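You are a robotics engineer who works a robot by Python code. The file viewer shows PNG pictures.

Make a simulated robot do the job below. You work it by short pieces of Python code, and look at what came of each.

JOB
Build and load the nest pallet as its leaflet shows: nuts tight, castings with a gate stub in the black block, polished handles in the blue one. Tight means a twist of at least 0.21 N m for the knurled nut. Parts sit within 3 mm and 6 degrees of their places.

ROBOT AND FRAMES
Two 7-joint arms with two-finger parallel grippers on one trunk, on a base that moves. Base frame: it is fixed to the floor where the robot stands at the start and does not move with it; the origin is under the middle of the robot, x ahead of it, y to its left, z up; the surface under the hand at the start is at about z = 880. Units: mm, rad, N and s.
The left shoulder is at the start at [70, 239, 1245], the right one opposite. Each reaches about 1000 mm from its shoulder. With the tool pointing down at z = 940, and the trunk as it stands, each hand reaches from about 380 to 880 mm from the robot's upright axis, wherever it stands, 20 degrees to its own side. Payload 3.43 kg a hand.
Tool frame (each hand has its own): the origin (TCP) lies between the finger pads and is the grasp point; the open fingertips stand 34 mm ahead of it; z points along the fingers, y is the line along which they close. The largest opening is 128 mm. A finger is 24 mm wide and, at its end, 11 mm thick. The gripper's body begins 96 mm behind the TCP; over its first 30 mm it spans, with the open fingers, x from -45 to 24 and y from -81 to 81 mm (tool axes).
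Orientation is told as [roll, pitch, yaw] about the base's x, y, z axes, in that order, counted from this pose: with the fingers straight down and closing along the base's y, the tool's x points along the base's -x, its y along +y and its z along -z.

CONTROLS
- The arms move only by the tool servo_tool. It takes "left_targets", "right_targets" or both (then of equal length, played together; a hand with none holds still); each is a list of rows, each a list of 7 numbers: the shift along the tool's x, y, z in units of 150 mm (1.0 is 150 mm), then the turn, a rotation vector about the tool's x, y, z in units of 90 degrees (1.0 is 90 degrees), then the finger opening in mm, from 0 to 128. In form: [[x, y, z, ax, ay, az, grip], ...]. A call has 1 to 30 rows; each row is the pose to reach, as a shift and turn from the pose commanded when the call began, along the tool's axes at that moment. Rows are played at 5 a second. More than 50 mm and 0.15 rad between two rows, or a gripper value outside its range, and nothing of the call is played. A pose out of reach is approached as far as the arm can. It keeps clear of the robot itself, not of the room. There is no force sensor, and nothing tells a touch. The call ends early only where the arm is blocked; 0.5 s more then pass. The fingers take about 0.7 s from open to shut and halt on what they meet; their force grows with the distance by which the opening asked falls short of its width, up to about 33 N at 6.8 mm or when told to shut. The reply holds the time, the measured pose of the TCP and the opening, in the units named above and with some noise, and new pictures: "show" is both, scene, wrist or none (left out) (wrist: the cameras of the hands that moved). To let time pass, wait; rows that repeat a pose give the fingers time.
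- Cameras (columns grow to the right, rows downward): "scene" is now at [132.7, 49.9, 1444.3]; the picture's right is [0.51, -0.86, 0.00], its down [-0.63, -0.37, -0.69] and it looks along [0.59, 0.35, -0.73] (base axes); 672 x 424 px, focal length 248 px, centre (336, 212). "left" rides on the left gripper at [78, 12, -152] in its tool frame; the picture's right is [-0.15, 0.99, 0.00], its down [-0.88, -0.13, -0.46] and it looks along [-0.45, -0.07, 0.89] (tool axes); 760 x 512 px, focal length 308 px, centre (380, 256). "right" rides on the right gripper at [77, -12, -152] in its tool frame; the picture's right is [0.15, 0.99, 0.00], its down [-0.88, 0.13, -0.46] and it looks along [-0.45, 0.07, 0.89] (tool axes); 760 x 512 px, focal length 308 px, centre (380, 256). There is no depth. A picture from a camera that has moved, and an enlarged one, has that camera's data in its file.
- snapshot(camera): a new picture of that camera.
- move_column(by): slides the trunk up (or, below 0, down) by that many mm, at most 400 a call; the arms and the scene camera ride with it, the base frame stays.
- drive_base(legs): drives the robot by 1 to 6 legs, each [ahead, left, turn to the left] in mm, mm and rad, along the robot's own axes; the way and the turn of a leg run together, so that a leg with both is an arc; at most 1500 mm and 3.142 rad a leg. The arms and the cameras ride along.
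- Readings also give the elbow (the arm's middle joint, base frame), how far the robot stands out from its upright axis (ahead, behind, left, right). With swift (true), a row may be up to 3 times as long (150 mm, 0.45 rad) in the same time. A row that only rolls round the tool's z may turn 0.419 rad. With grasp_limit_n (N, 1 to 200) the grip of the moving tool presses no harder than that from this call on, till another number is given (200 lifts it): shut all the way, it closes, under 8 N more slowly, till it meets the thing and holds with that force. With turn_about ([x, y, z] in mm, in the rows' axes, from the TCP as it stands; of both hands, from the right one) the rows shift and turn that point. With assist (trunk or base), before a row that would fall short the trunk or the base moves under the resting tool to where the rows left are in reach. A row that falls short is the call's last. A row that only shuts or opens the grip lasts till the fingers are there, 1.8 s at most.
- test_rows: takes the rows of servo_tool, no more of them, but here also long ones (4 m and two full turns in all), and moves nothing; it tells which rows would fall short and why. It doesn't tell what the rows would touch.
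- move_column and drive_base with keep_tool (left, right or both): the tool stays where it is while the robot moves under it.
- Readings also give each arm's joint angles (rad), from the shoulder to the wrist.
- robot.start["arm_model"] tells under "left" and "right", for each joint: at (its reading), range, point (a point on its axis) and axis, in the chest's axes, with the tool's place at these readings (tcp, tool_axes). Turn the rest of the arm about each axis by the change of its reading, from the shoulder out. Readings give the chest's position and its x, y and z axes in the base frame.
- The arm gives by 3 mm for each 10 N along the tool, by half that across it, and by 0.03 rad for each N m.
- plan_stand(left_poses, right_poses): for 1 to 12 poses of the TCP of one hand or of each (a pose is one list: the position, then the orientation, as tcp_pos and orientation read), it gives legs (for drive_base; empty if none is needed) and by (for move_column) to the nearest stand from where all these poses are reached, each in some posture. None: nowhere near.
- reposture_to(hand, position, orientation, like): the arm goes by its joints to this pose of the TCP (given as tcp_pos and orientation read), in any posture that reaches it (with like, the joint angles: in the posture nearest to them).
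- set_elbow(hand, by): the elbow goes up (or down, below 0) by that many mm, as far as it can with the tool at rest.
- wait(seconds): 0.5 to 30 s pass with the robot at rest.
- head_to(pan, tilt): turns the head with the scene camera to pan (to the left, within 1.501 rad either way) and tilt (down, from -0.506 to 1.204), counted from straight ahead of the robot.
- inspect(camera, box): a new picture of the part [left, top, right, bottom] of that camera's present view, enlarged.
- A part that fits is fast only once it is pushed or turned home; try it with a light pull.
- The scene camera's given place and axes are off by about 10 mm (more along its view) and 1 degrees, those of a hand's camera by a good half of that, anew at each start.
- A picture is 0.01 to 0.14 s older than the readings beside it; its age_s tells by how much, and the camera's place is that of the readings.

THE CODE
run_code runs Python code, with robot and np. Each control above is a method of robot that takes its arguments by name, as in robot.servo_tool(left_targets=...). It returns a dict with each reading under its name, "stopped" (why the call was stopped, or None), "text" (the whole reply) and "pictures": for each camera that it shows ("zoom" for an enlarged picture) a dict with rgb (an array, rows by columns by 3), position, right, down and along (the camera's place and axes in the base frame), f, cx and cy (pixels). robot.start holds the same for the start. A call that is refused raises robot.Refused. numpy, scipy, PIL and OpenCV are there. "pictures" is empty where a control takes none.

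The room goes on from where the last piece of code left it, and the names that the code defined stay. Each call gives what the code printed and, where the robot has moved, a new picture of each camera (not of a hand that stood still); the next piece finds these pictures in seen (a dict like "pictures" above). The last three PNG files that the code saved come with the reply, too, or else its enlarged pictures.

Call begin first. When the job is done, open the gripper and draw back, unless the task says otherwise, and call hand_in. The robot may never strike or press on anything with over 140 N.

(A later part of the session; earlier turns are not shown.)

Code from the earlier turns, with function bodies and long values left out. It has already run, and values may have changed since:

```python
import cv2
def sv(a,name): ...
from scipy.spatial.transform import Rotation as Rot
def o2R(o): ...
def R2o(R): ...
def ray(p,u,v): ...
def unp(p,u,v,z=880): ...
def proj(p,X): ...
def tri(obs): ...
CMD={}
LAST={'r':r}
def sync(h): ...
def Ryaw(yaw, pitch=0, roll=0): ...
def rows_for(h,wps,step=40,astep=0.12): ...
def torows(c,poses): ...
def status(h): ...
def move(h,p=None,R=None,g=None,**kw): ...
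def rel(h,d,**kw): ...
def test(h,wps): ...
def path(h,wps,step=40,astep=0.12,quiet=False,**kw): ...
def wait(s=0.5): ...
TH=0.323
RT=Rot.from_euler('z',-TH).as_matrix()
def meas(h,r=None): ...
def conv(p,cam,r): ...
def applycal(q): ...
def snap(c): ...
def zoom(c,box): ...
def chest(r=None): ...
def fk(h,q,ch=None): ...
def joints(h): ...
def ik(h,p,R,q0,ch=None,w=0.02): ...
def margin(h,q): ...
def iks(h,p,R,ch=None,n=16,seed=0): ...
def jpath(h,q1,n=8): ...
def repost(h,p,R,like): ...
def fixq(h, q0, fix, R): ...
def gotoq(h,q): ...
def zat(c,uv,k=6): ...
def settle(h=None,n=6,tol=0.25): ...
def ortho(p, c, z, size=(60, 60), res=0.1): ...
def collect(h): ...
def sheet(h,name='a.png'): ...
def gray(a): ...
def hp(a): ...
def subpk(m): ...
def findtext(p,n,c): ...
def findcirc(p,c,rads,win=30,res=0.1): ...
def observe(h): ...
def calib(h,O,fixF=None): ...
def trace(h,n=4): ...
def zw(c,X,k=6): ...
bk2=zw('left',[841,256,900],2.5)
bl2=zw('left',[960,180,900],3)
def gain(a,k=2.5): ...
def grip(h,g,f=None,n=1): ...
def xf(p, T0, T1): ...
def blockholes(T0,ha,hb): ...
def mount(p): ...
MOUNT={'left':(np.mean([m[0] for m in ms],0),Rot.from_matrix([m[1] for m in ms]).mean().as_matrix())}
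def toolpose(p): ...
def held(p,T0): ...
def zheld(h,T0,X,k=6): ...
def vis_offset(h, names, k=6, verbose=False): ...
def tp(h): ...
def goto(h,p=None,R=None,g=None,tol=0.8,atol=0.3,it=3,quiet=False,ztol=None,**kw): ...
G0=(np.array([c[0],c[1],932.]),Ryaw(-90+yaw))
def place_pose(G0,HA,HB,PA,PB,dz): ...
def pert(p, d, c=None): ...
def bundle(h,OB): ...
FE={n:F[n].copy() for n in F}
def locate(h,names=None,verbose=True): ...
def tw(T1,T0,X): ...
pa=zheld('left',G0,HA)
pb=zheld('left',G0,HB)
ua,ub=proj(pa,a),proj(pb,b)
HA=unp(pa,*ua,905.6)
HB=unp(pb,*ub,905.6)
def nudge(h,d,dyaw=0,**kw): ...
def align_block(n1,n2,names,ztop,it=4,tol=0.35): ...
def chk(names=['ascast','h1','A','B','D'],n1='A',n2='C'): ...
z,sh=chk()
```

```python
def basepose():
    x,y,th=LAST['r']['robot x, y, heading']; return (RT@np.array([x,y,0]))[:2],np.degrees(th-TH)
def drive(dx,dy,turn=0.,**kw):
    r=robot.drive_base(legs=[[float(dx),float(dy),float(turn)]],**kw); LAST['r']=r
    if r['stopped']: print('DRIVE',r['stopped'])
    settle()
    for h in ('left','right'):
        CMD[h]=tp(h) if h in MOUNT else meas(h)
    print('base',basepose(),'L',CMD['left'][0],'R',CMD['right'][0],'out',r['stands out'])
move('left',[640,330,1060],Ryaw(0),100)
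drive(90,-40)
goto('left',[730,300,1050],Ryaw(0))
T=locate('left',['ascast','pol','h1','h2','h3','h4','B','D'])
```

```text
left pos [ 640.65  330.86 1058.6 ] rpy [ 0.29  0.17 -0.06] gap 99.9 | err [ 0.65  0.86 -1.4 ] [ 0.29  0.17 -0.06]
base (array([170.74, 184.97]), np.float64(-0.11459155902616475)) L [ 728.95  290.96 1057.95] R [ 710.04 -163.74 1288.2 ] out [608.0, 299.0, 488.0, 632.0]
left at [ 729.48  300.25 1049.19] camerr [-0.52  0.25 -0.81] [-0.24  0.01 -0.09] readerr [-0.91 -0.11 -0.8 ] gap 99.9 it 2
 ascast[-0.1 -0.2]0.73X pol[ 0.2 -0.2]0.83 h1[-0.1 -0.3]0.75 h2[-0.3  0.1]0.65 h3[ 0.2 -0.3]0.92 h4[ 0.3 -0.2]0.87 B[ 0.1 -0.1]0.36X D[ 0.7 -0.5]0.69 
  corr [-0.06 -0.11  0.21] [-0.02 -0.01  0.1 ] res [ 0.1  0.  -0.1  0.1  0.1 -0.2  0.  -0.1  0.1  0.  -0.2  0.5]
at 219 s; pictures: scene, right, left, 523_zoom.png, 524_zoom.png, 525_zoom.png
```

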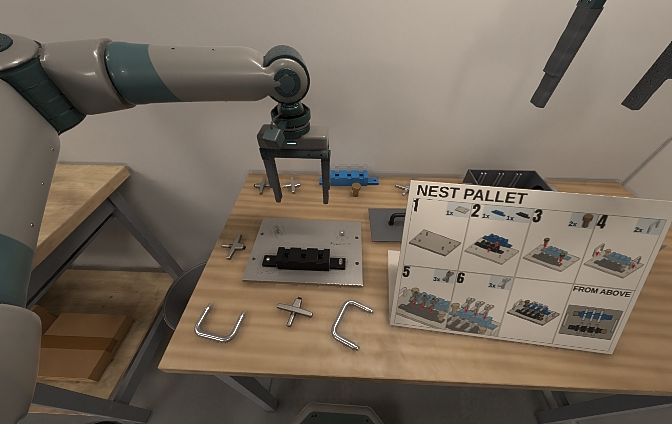

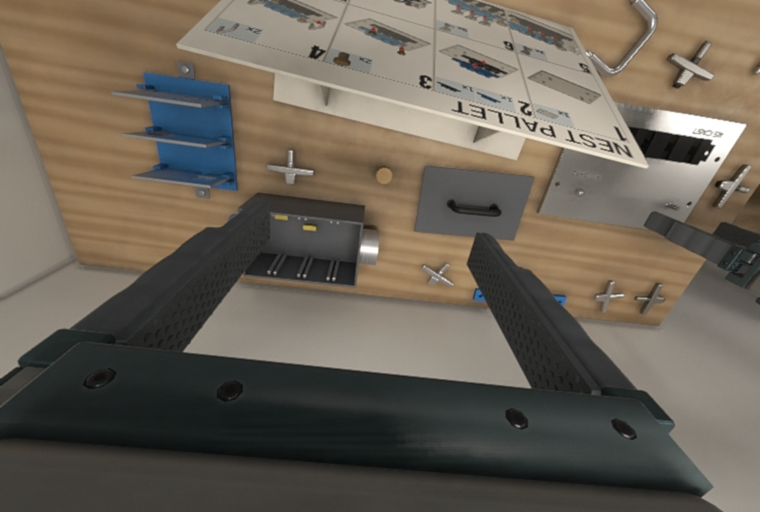

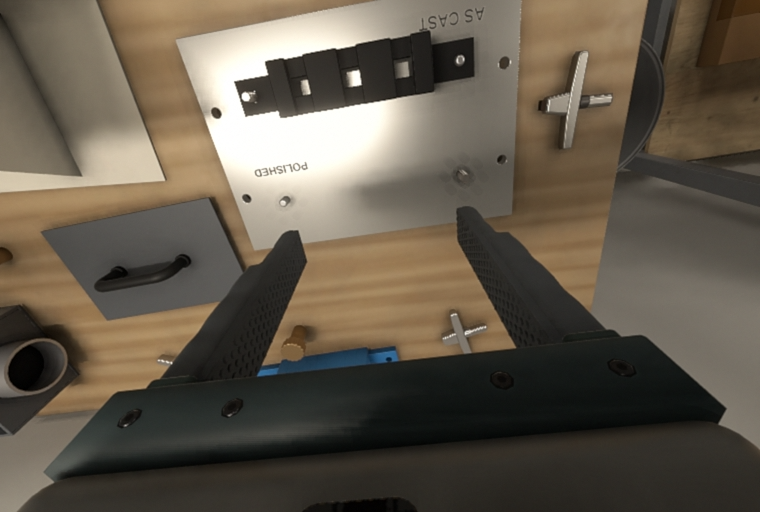

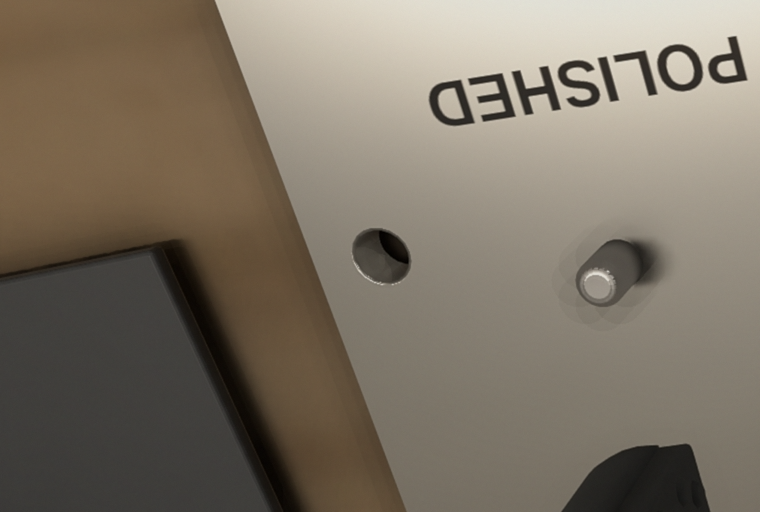

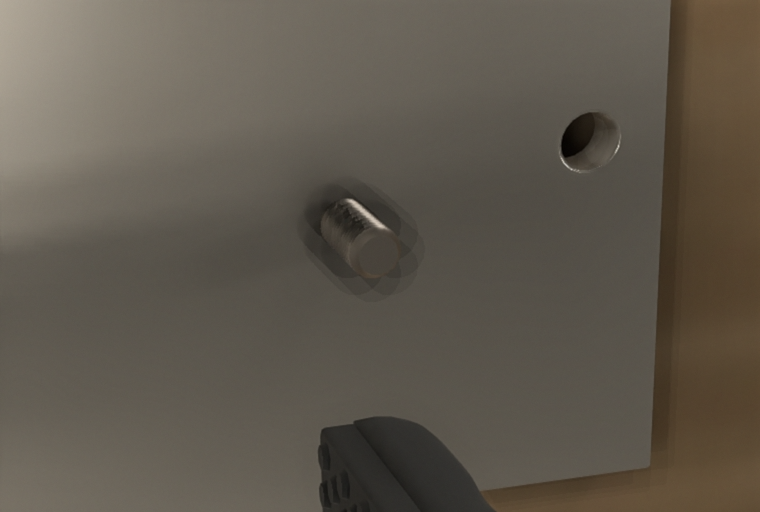

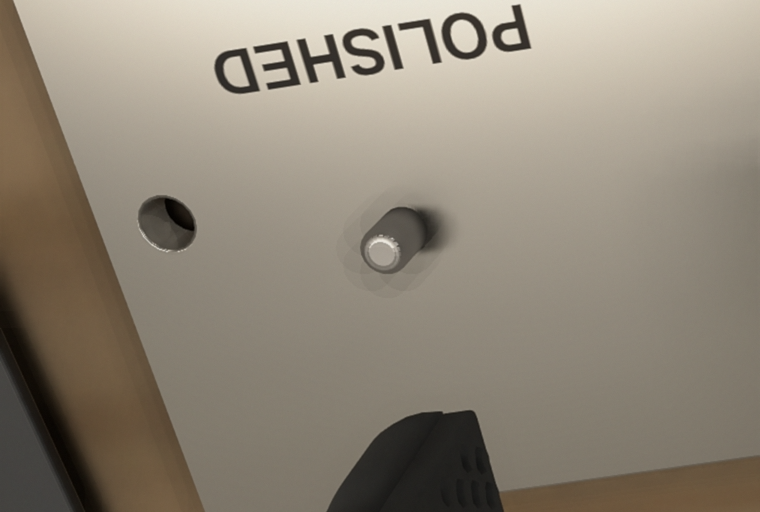

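```python
path('left',[([860,230,1030],Ryaw(0,-15),75),([935,190,990],None,None)],step=30); settle(); print(joints('left'))
s=snap('left')
bl3=zw('left',[972,190,905],2.4)
A=np.array([968,279.4,891.]); B=np.array([976,102,891.])
pa=zw('left',A); pb=zw('left',B)
for z in (890,892):
    ha=findcirc(pa,[A[0],A[1],z],[4.5,4.7,4.9],win=24); hb=findcirc(pb,[B[0],B[1],z],[4.5,4.7,4.9],win=30); print(ha,hb,np.linalg.norm(ha[0]-hb[0]))
sv(np.vstack([ortho(bl3,[972,190],916,(70,230),0.2),ortho(bl3,[972,190],891,(70,230),0.2)]),'a.png')
```

```text
left pos [933.81 190.34 991.3 ] rpy [ -0.11 -15.01   0.11] gap 74.7 | err [-1.19  0.34  1.3 ] [-0.11 -0.01  0.08]
[ 1.69  0.14 -1.74  1.17  1.51 -1.33  1.05]
(array([966.27, 280.21, 890.  ]), np.float32(0.87797475), 4.5) (array([975.71, 103.64, 890.  ]), np.float32(0.9023678), 4.5) 176.82496214523348
(array([965.01, 279.54, 892.  ]), np.float32(0.88058615), 4.5) (array([974.34, 104.48, 892.  ]), np.float32(0.90678024), 4.5) 175.3120713571722
at 223 s; pictures: scene, left, a.png
```

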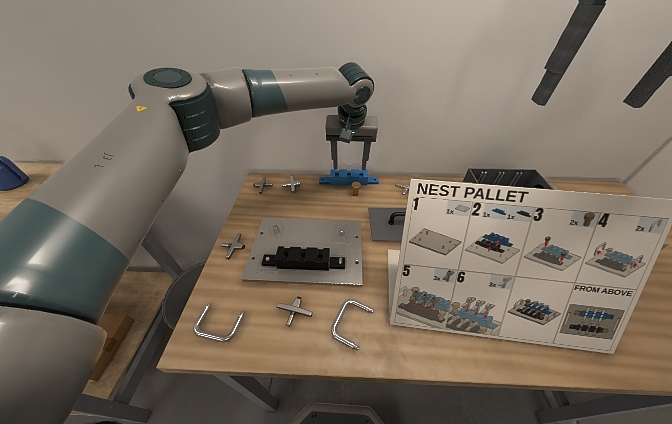

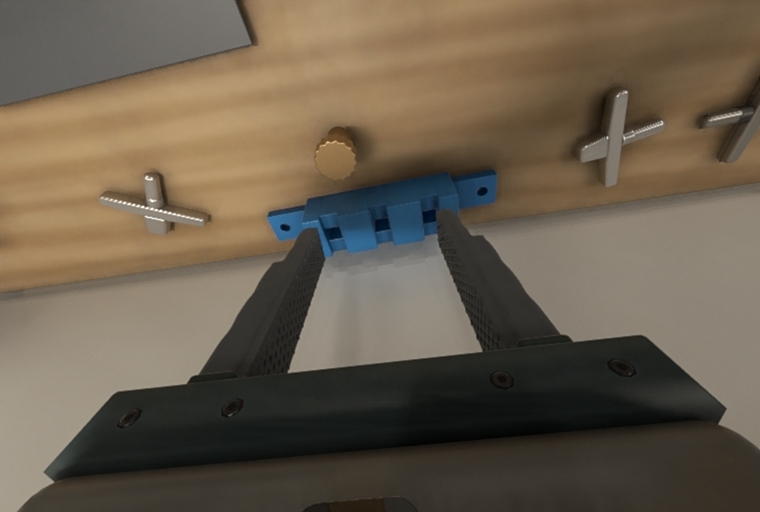

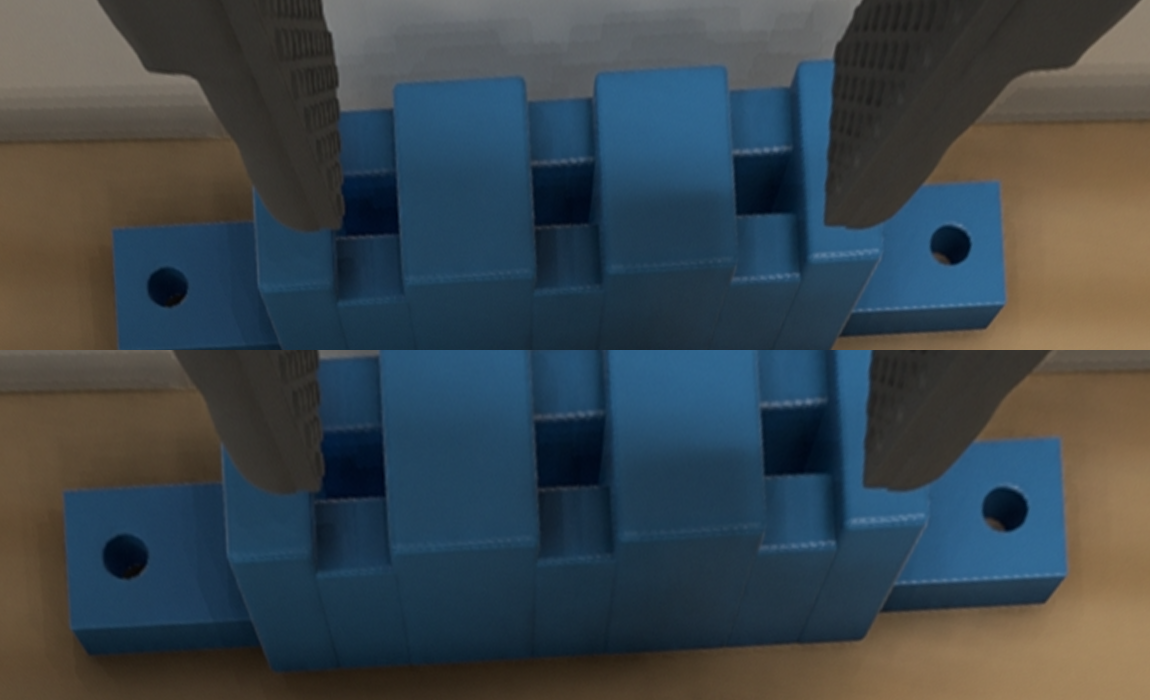

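```python
TOOL0=(np.zeros(3),np.eye(3))
def draw(p,pts,col=(255,0,0),img=None,line=False,r=3):
    img=p['rgb'].copy() if img is None else img
    uv=proj(p,np.array(pts,float)).reshape(-1,2)-0.5
    if line: cv2.polylines(img,[np.round(uv*16).astype(np.int32)],False,col,1,cv2.LINE_AA,4)
    else:
        for u in uv: cv2.circle(img,tuple(np.round(u*16).astype(int).tolist()),r*16,col,1,cv2.LINE_AA,4)
    return img
grip('left',128)
ims=[]
for sg in (-1,1):
    g=LAST['r']['left_finger_gap']/2
    z=zheld('left',TOOL0,[12,sg*g,34],6)
    im=draw(z,[[12,sg*g,0],[12,sg*g,34],[-12,sg*g,34],[-12,sg*g,0]],line=True)
    im=draw(z,[[12,sg*g,34],[12,sg*(g+11),34],[12,sg*(g+11),17]],(0,255,0),im,line=True); ims.append(gain(im,1.8))
sv(np.hstack(ims),'a.png')
```

```text
left pos [934.28 190.18 991.  ] rpy [  0.   -15.01   0.11] gap 127.4 | err [-0.72  0.18  1.  ] [ 0.   -0.01  0.11]
at 224 s; pictures: scene, left, a.png
```

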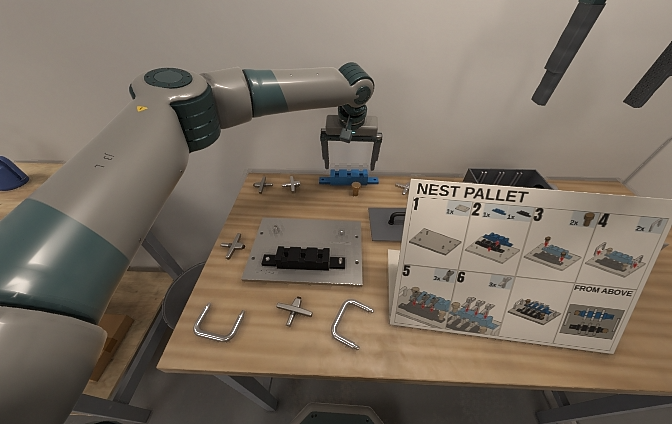

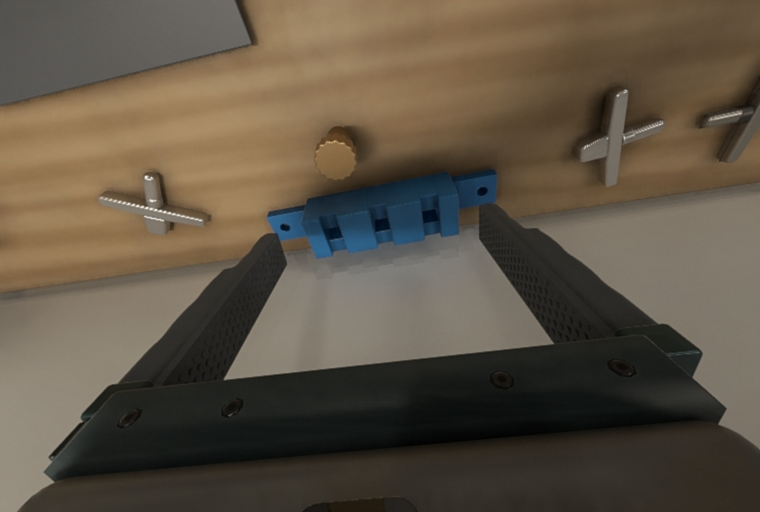

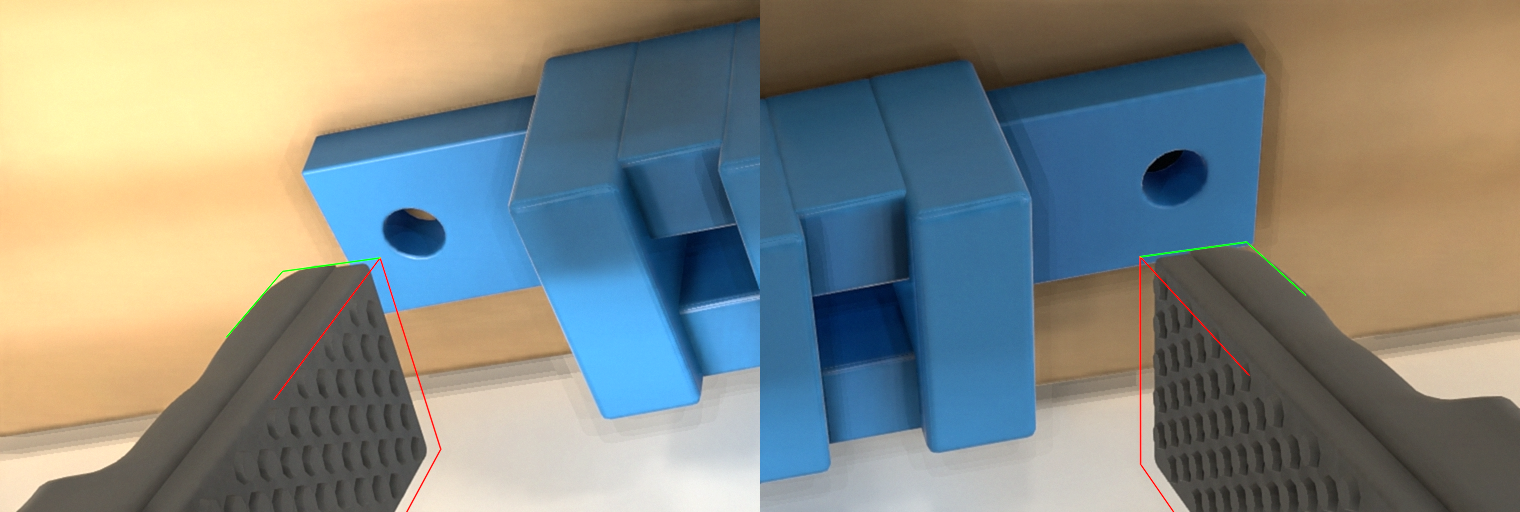

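```python
Rb=Ryaw(3.05,-15)
goto('left',[964.8,191.6,956],Rb,tol=0.7,step=15)
def bluecheck():
    settle(); s=snap('left'); T=toolpose(s); ims=[]; ys=[]
    for n,X in (('A',[966.3,280.2,890]),('B',[975.7,103.6,890])):
        pass
    z=zat('left',proj(s,[971,192,915]),3)
    ctr=T[0]+T[1]@[0,0,34]
    Xc=np.array([971,191.9,915.]); o=ortho(z,Xc,915,(60,150),0.125)
    # finger planes at the block's top
    for sg in (-1,1):
        pts=[T[0]+T[1]@[x,sg*64,34] for x in (-25,25)]
        uv=np.array([[(Xc[1]-p[1])/0.125+599.5,(Xc[0]-p[0])/0.125+239.5] for p in pts])
        cv2.polylines(o,[np.round(uv).astype(np.int32)],False,(255,0,0),1)
    return o
sv(gain(bluecheck(),1.6),'a.png')
```

```text
left at [965.2  191.76 955.45] camerr [ 0.4   0.16 -0.55] [-0.26 -0.16 -0.25] readerr [0.47 0.12 1.2 ] gap 127.4 it 3
at 230 s; pictures: scene, left, a.png
```

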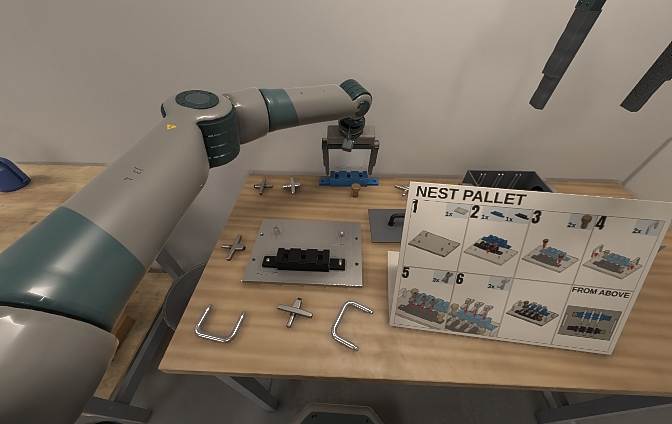

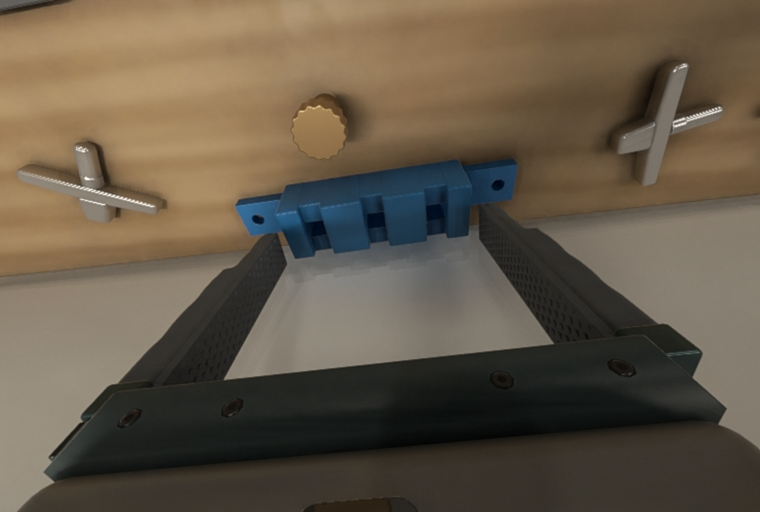

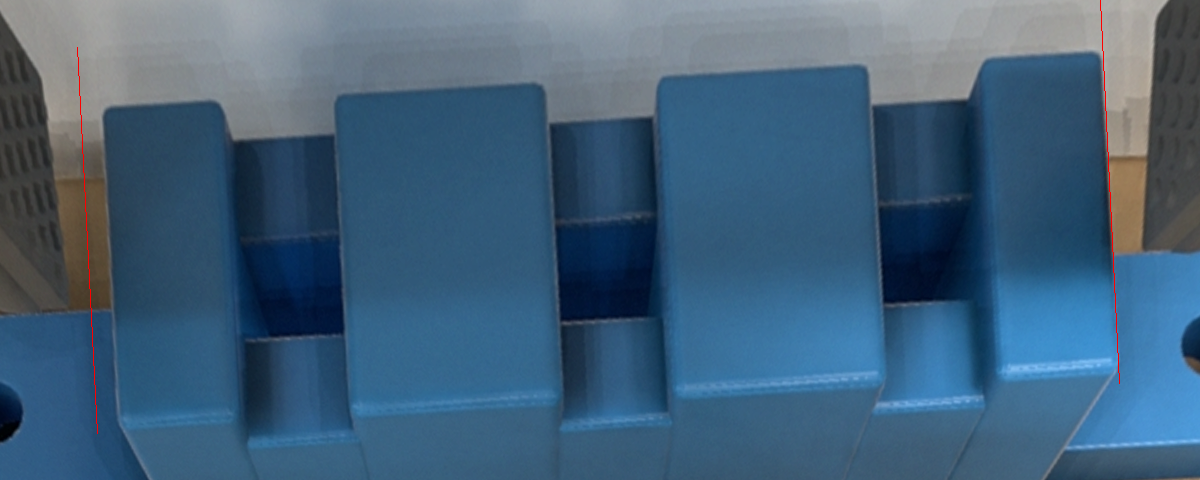

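```python
nudge('left',[0,-1.4,-2]); o1=bluecheck()
nudge('left',[0,0,-8],step=3); o2=bluecheck(); print(tp('left')[0],CMD['left'][0])
sv(gain(np.vstack([o1,o2]),1.6),'a.png')
```

```text
[965.1  190.19 946.03] [964.8 190.2 946. ]
at 233 s; pictures: scene, left, a.png
```

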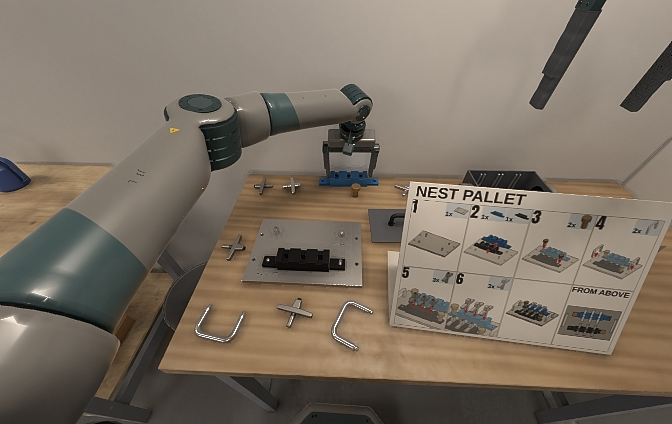

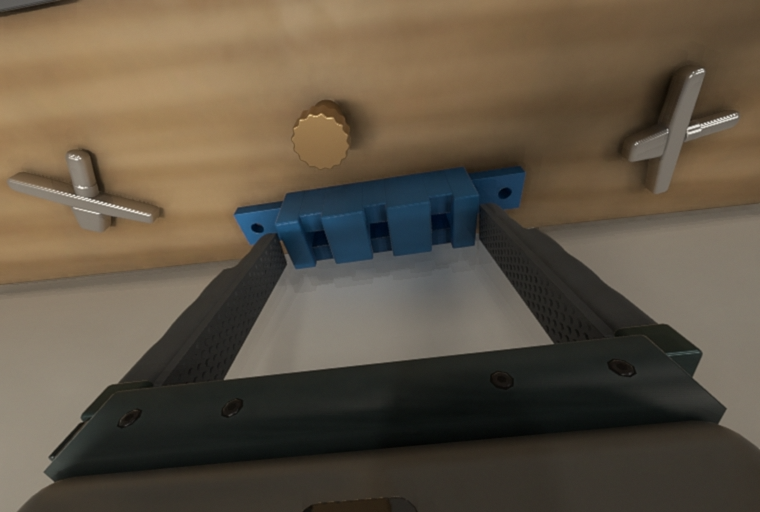

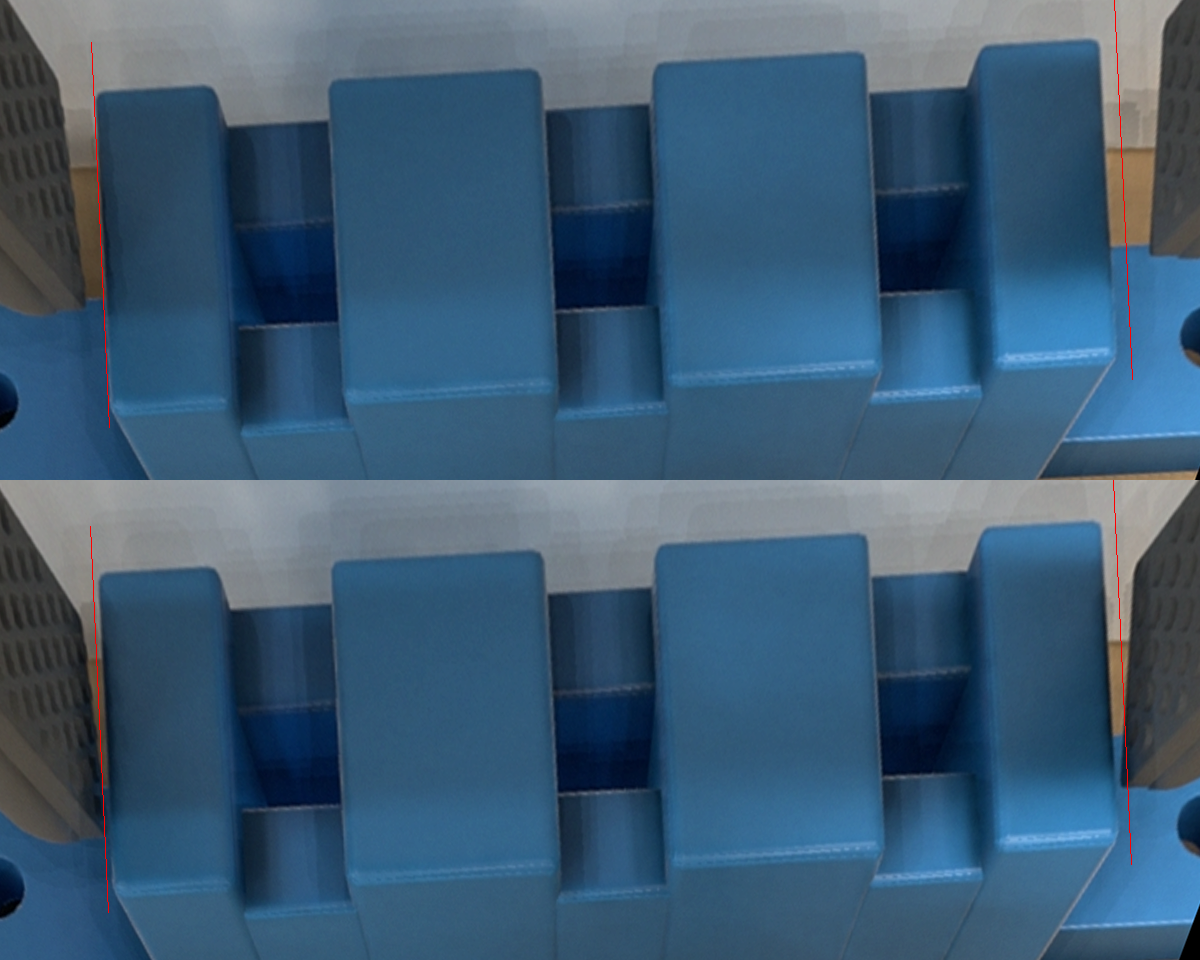

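```python
nudge('left',[0,0.3,-16.5],step=4); settle(); print(tp('left')[0],CMD['left'][0])
grip('left',0,200,n=3)
G0=tp('left'); print(G0[0])
rel('left',[0,0,8],step=4); wait(1); sv(snap('left')['rgb'],'a.png')
rel('left',[-4,0,54],step=8); settle()
```

```text
[965.74 191.09 928.47] [964.8 190.5 929.5]
left pos [964.89 190.9  928.9 ] rpy [ -0.06 -15.3    2.75] gap 123.5 | err [ 0.09  0.4  -0.6 ] [-0.04 -0.3  -0.31]
[965.06 189.67 929.25]
left pos [964.26 190.59 937.6 ] rpy [  0.06 -15.18   2.75] gap 123.5 | err [-0.54  0.09  0.1 ] [ 0.06 -0.18 -0.28]
left pos [959.96 191.29 991.3 ] rpy [  0.06 -15.18   2.75] gap 123.5 | err [-0.84  0.79 -0.2 ] [ 0.06 -0.18 -0.28]
at 241 s; pictures: scene, left, a.png
```

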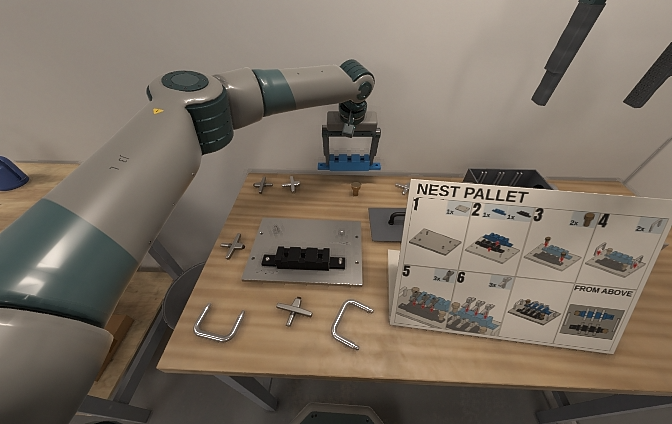

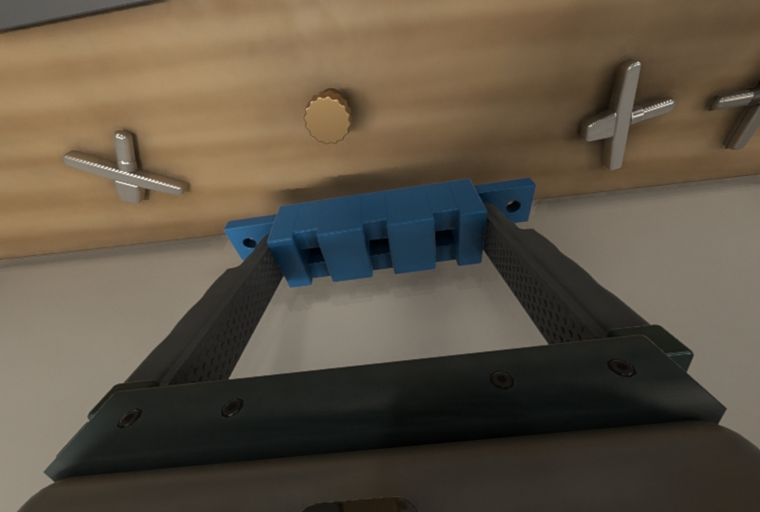

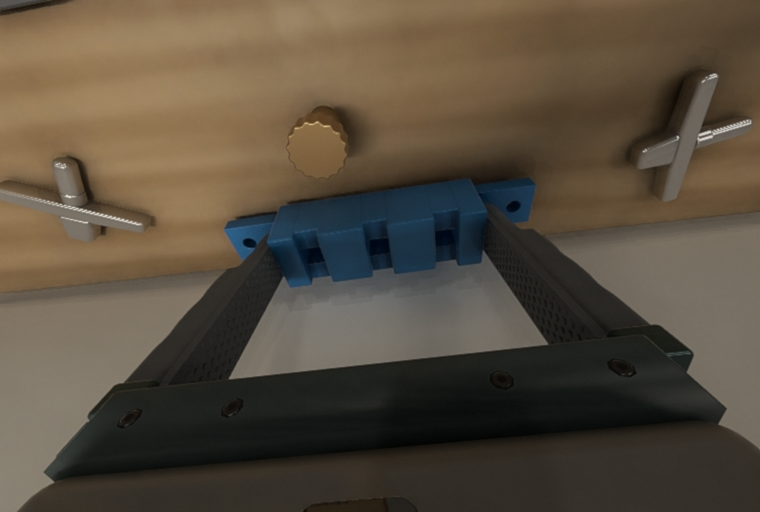

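```python
s=snap('left')
N1,res=tri([(s,(328.3,117.3)),(bk2,(556,440)),(bl2,(255,335))]); print(N1,res)
G0=(np.array([965.,190.5,929.2]),Ryaw(2.9,-15.2))
HA=np.array([966.3,280.,890]); HB=np.array([975.7,103.6,890])
pa=zheld('left',G0,HA); pb=zheld('left',G0,HB)
a=findcirc(pa,HA,[4.5,4.7],win=18); b=findcirc(pb,HB,[4.5,4.7],win=18); print(a,b); ua,ub=proj(pa,a[0]),proj(pb,b[0])
for z in (889,890,891): print(z,unp(pa,*ua,z),unp(pb,*ub,z),np.linalg.norm(unp(pa,*ua,z)-unp(pb,*ub,z)))
sv(gain(np.hstack([ortho(pa,a[0],890,(40,40),0.1),ortho(pb,b[0],890,(40,40),0.1)]),1.5),'a.png')
```

```text
[905.93 169.49 922.77] [array([0.8, 3.6]), array([-2.2,  0.9]), array([-3.5, -1. ])]
(array([965.49, 279.26, 890.  ]), np.float32(0.8025447), 4.5) (array([975.01, 102.46, 890.  ]), np.float32(0.8731117), 4.5)
889 [966.2  279.76 889.  ] [975.78 101.89 889.  ] 178.123351220999
890 [965.49 279.26 890.  ] [975.01 102.46 890.  ] 177.05219839563307
891 [964.78 278.76 891.  ] [974.25 103.03 891.  ] 175.9810455702671
at 241 s; pictures: a.png
```

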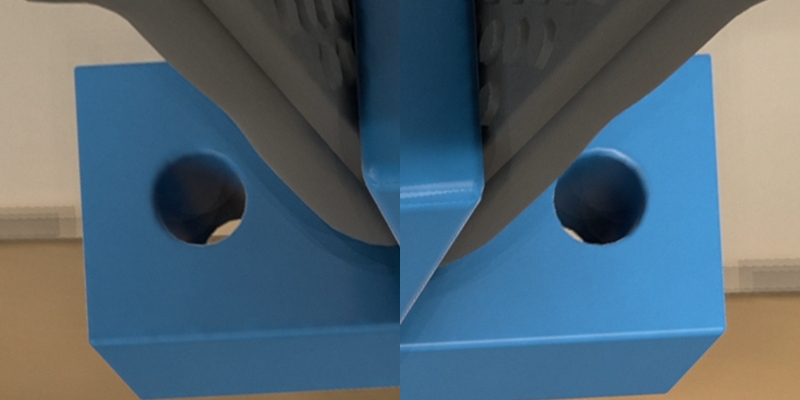

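```python
HA=unp(pa,*ua,890.15); HB=unp(pb,*ub,890.15)
p,R=place_pose(G0,HA,HB,FE['B'],FE['D'],48); print(p,np.degrees(R2o(R)))
move('left',[830,230,991],R,step=10)
move('left',p,R,step=10); settle()
T=locate('left',['ascast','pol','h1','h2','h3','h4','A','B','C','D'])
pa2=zheld('left',G0,HA); pb2=zheld('left',G0,HB); print(findcirc(pa2,HA,[4.5,4.7],win=18)[0]-HA,findcirc(pb2,HB,[4.5,4.7],win=18)[0]-HB)
print(tw(T,G0,HA)-FE['B'],tw(T,G0,HB)-FE['D'])
sv(np.hstack([pa2['rgb'],pb2['rgb']]),'a.png')
```

```text
[722.1  292.54 977.2 ] [ -0.   -15.2    0.18]
left pos [829.69 230.57 988.9 ] rpy [  0.06 -15.47  -0.06] gap 123.5 | err [-0.31  0.57 -2.1 ] [ 0.06 -0.27 -0.22]
left pos [721.81 294.2  977.2 ] rpy [  0.06 -15.47  -0.06] gap 123.5 | err [-0.29  1.66  0.  ] [ 0.06 -0.27 -0.22]
 pol[-0.6  1.3]0.86 h1[-0.7  0.6]0.79 h2[-0.7  0.9]0.53 h3[-0.5  1.4]0.85 h4[-0.7  1.5]0.80 A[-0.6  1.8]0.67 B[ 2.7 -2.4]0.19X C[-0.5  1.3]0.87 D[2.7 0.7]0.25X 
  corr [-0.5   1.02 -0.44] [0.   0.01 0.04] res [-0.   0.  -0.3 -0.  -0.   0.1  0.   0.   0.1 -0.   1.2 -0.2 -0.   0. ]
[ 0.04 -0.03  0.  ] [ 0.01 -0.02  0.  ]
[ 1.37  1.36 18.65] [ 0.75  1.22 28.04]
at 248 s; pictures: scene, left, a.png
```

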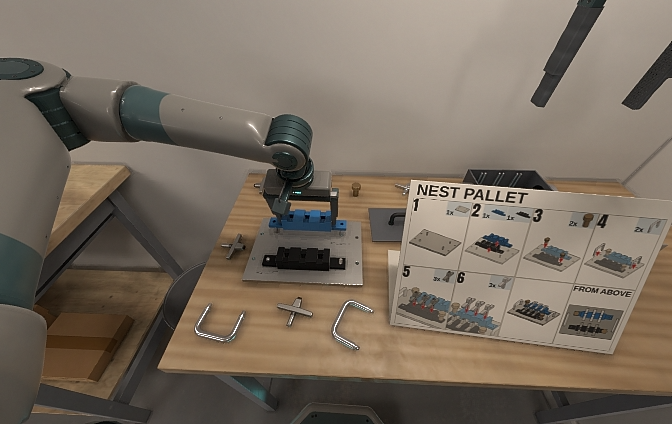

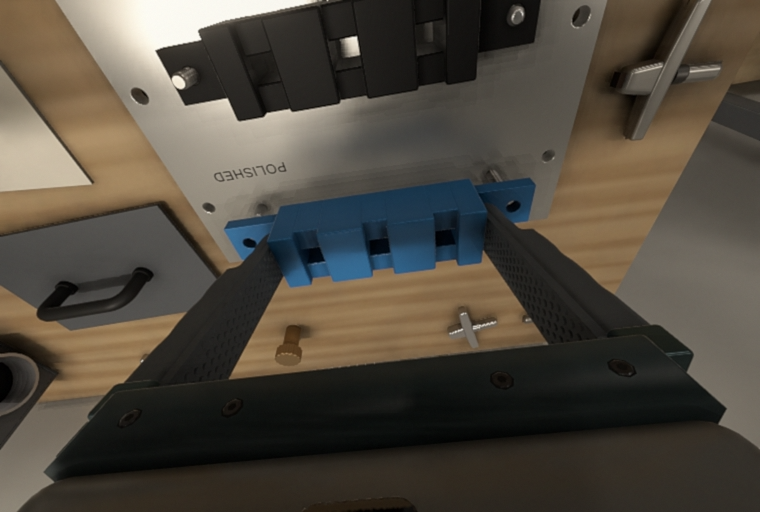

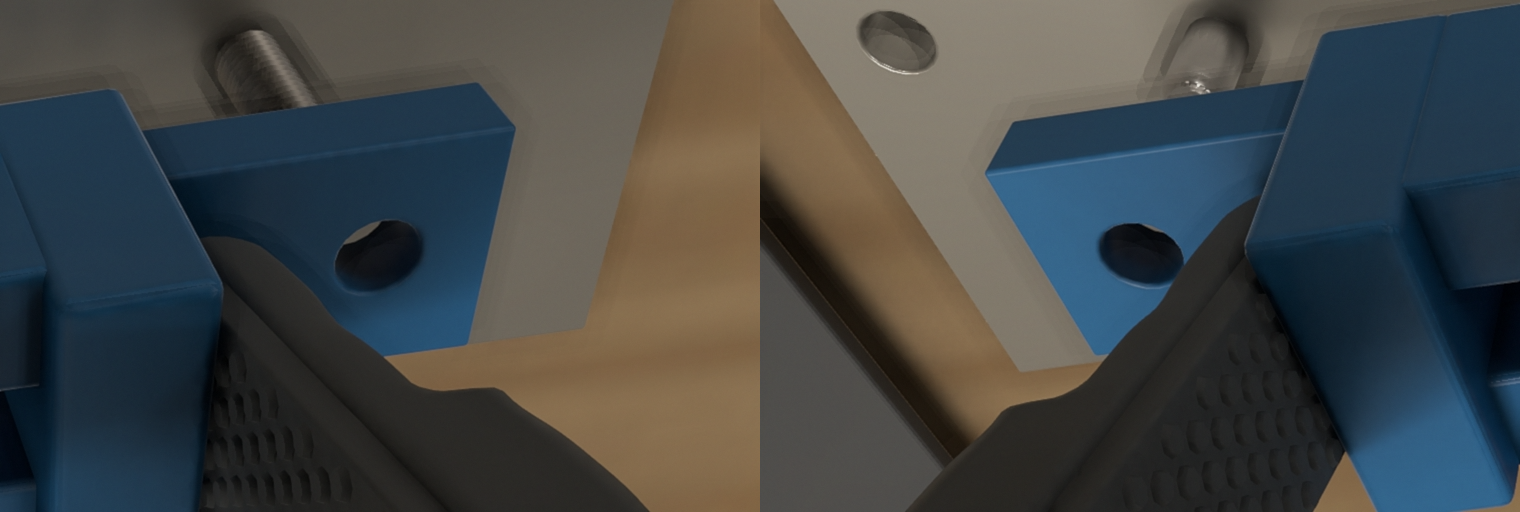

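```python
NM=['pol','h1','h2','h3','h4','C']
align_block('B','D',NM,932,it=6,tol=0.65)
for dz in (7,7,6):
    nudge('left',[0,0,-dz],step=3); z,sh=chk(NM,'B','D')
    if sh>1.5: break
sv(gain(np.hstack([zheld('left',G0,HA)['rgb'],zheld('left',G0,HB)['rgb']]),1.6),'a.png')
```

```text
err [1.38 1.16] [0.75 1.01] z 936.7 936.5 gap 123.5
err [-0.16  1.45] [-0.79  1.31] z 931.5 931.4 gap 123.5
err [-0.64 -0.41] [ 0.28 -0.54] z 932.1 931.8 gap 123.5
err [ 0.44 -0.02] [-0.15 -0.16] z 932.5 933.5 gap 123.5
err [0.07 0.15] [-0.57  0.01] z 925.5 926.8 cmdz 966.1 tz 965.2 in hand [0.01 0.19] [ 0.07 -0.15]
err [0.49 0.05] [ 0.06 -0.09] z 918.0 919.0 cmdz 959.1 tz 957.5 in hand [0.04 0.24] [ 0.06 -0.14]
err [-0.05  0.61] [-0.69  0.47] z 911.7 913.0 cmdz 953.1 tz 951.4 in hand [-0.24  0.14] [-0.  -0.1]
at 258 s; pictures: scene, left, a.png
```

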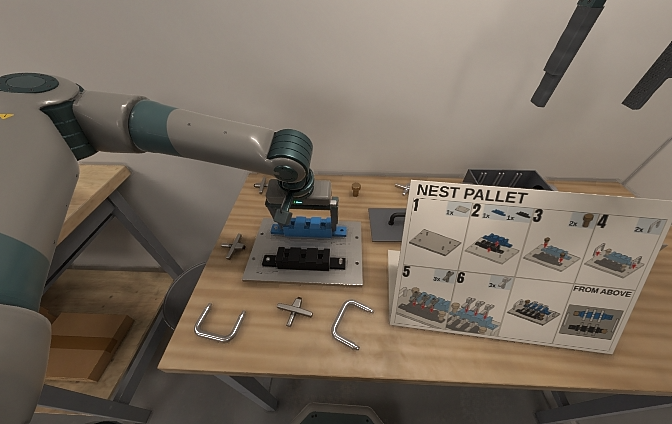

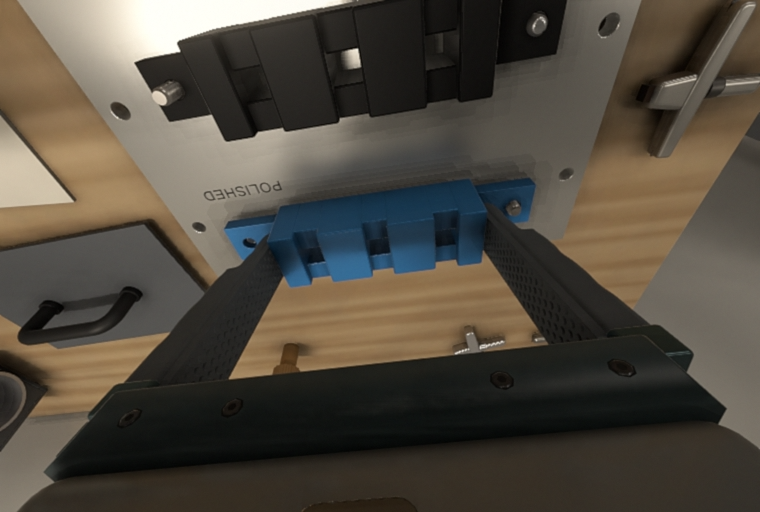

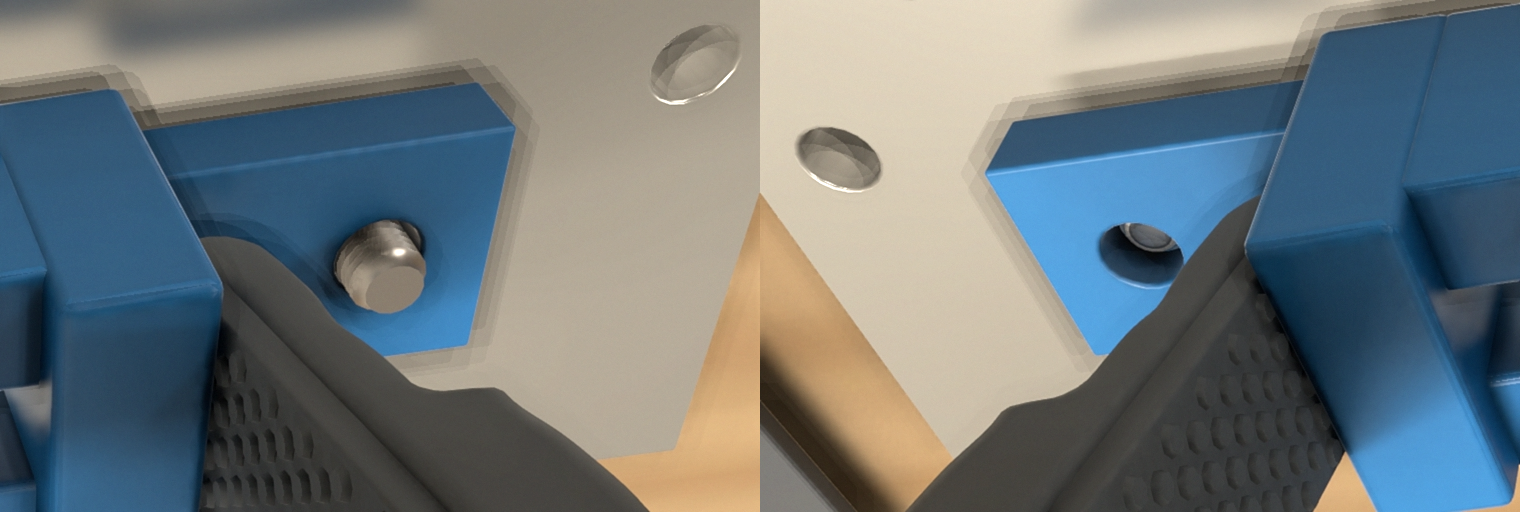

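```python
nudge('left',[0,0,-8],step=3); z,sh=chk(NM,'B','D')
grip('left',128,n=2)
rel('left',[0,0,30],step=6); rel('left',[0,0,50],step=20); settle()
sv(gain(zat('left',(380,160),2.0)['rgb'],1.4),'a.png')
T=locate('left')
```

```text
err [-0.49 -0.16] [-0.67 -0.29] z 904.1 905.3 cmdz 945.1 tz 943.7 in hand [-0.28 -0.07] [ 0.14 -0.19]
left pos [720.86 292.31 943.7 ] rpy [ -0.4  -15.3    0.17] gap 128.0 | err [-0.88  1.56 -1.41] [-0.39 -0.1  -0.21]
left pos [721.65 292.46 974.8 ] rpy [ -0.34 -15.3    0.23] gap 128.0 | err [-0.09  1.72 -0.31] [-0.33 -0.1  -0.14]
left pos [ 720.7   291.83 1024.2 ] rpy [ -0.4  -15.36   0.23] gap 128.0 | err [-1.04  1.09 -0.91] [-0.39 -0.16 -0.16]
 pol[0.5 0.4]0.80 h1[0.7 0.6]0.76 h2[0.7 0.8]0.55 h3[0.4 0.4]0.90 h4[0.4 0.5]0.81 A[0.5 0.6]0.67 B[0.8 0.6]0.58 C[0.4 0.4]0.92 D[0.3 0.4]0.72 
  corr [0.44 0.37 0.22] [ 0.04 -0.01 -0.04] res [ 0.   0.  -0.1  0.1  0.2 -0.  -0.1  0.   0.  -0.1 -0.  -0.   0.   0.1  0.   0.  -0.  -0.1]
at 264 s; pictures: scene, left, a.png
```

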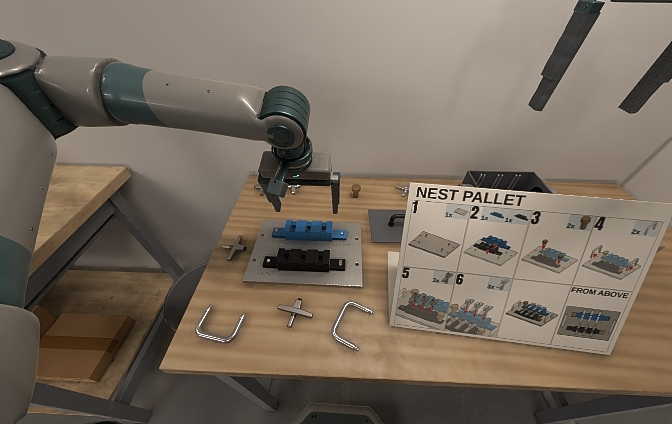

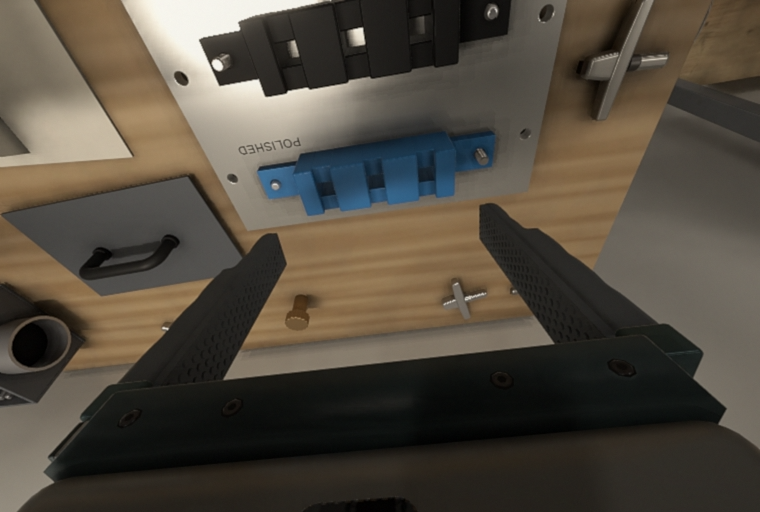

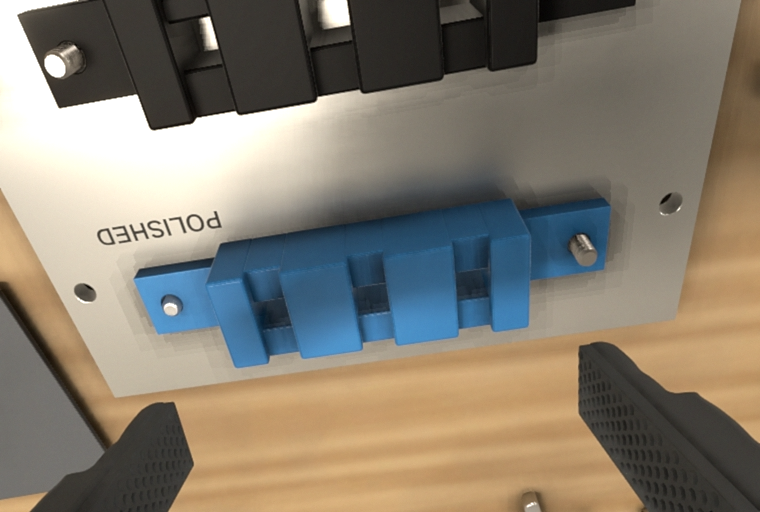

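```python
path('left',[([830,200,1010],Ryaw(0,-10),60)],step=30); settle()
n1a=zw('left',[906,169.5,905],4)
goto('left',[906,169.5,985],Ryaw(0),tol=1.0); print(joints('left'))
n1b=zw('left',[906,169.5,905],4)
obs=[]
for p in (n1a,n1b):
    X,sc,rad=findcirc(p,[906,169.5,923],[13,13.5,14,14.5,15],win=46,res=0.2); print(X,sc,rad)
sv(np.vstack([np.hstack([n1a['rgb'],n1b['rgb']]),np.hstack([cv2.resize(ortho(p,[906,169.5],923,(51.2,76),0.1),(760,512)) for p in (n1a,n1b)])]),'a.png')
```

```text
left pos [ 829.28  202.87 1009.5 ] rpy [  0.   -10.08  -0.4 ] gap 59.8 | err [-0.72  2.87 -0.5 ] [-0.   -0.08 -0.4 ]
left at [906.   169.13 984.77] camerr [-0.   -0.37 -0.23] [-0.03  0.07  0.22] readerr [-0.21 -0.79  1.2 ] gap 59.8 it 2
[ 1.65  0.03 -1.71  0.93  1.71 -1.51  0.89]
[907.85 167.56 923.  ] 0.47185266 14
[898.5  172.18 923.  ] 0.49802837 13.5
at 272 s; pictures: scene, left, a.png
```

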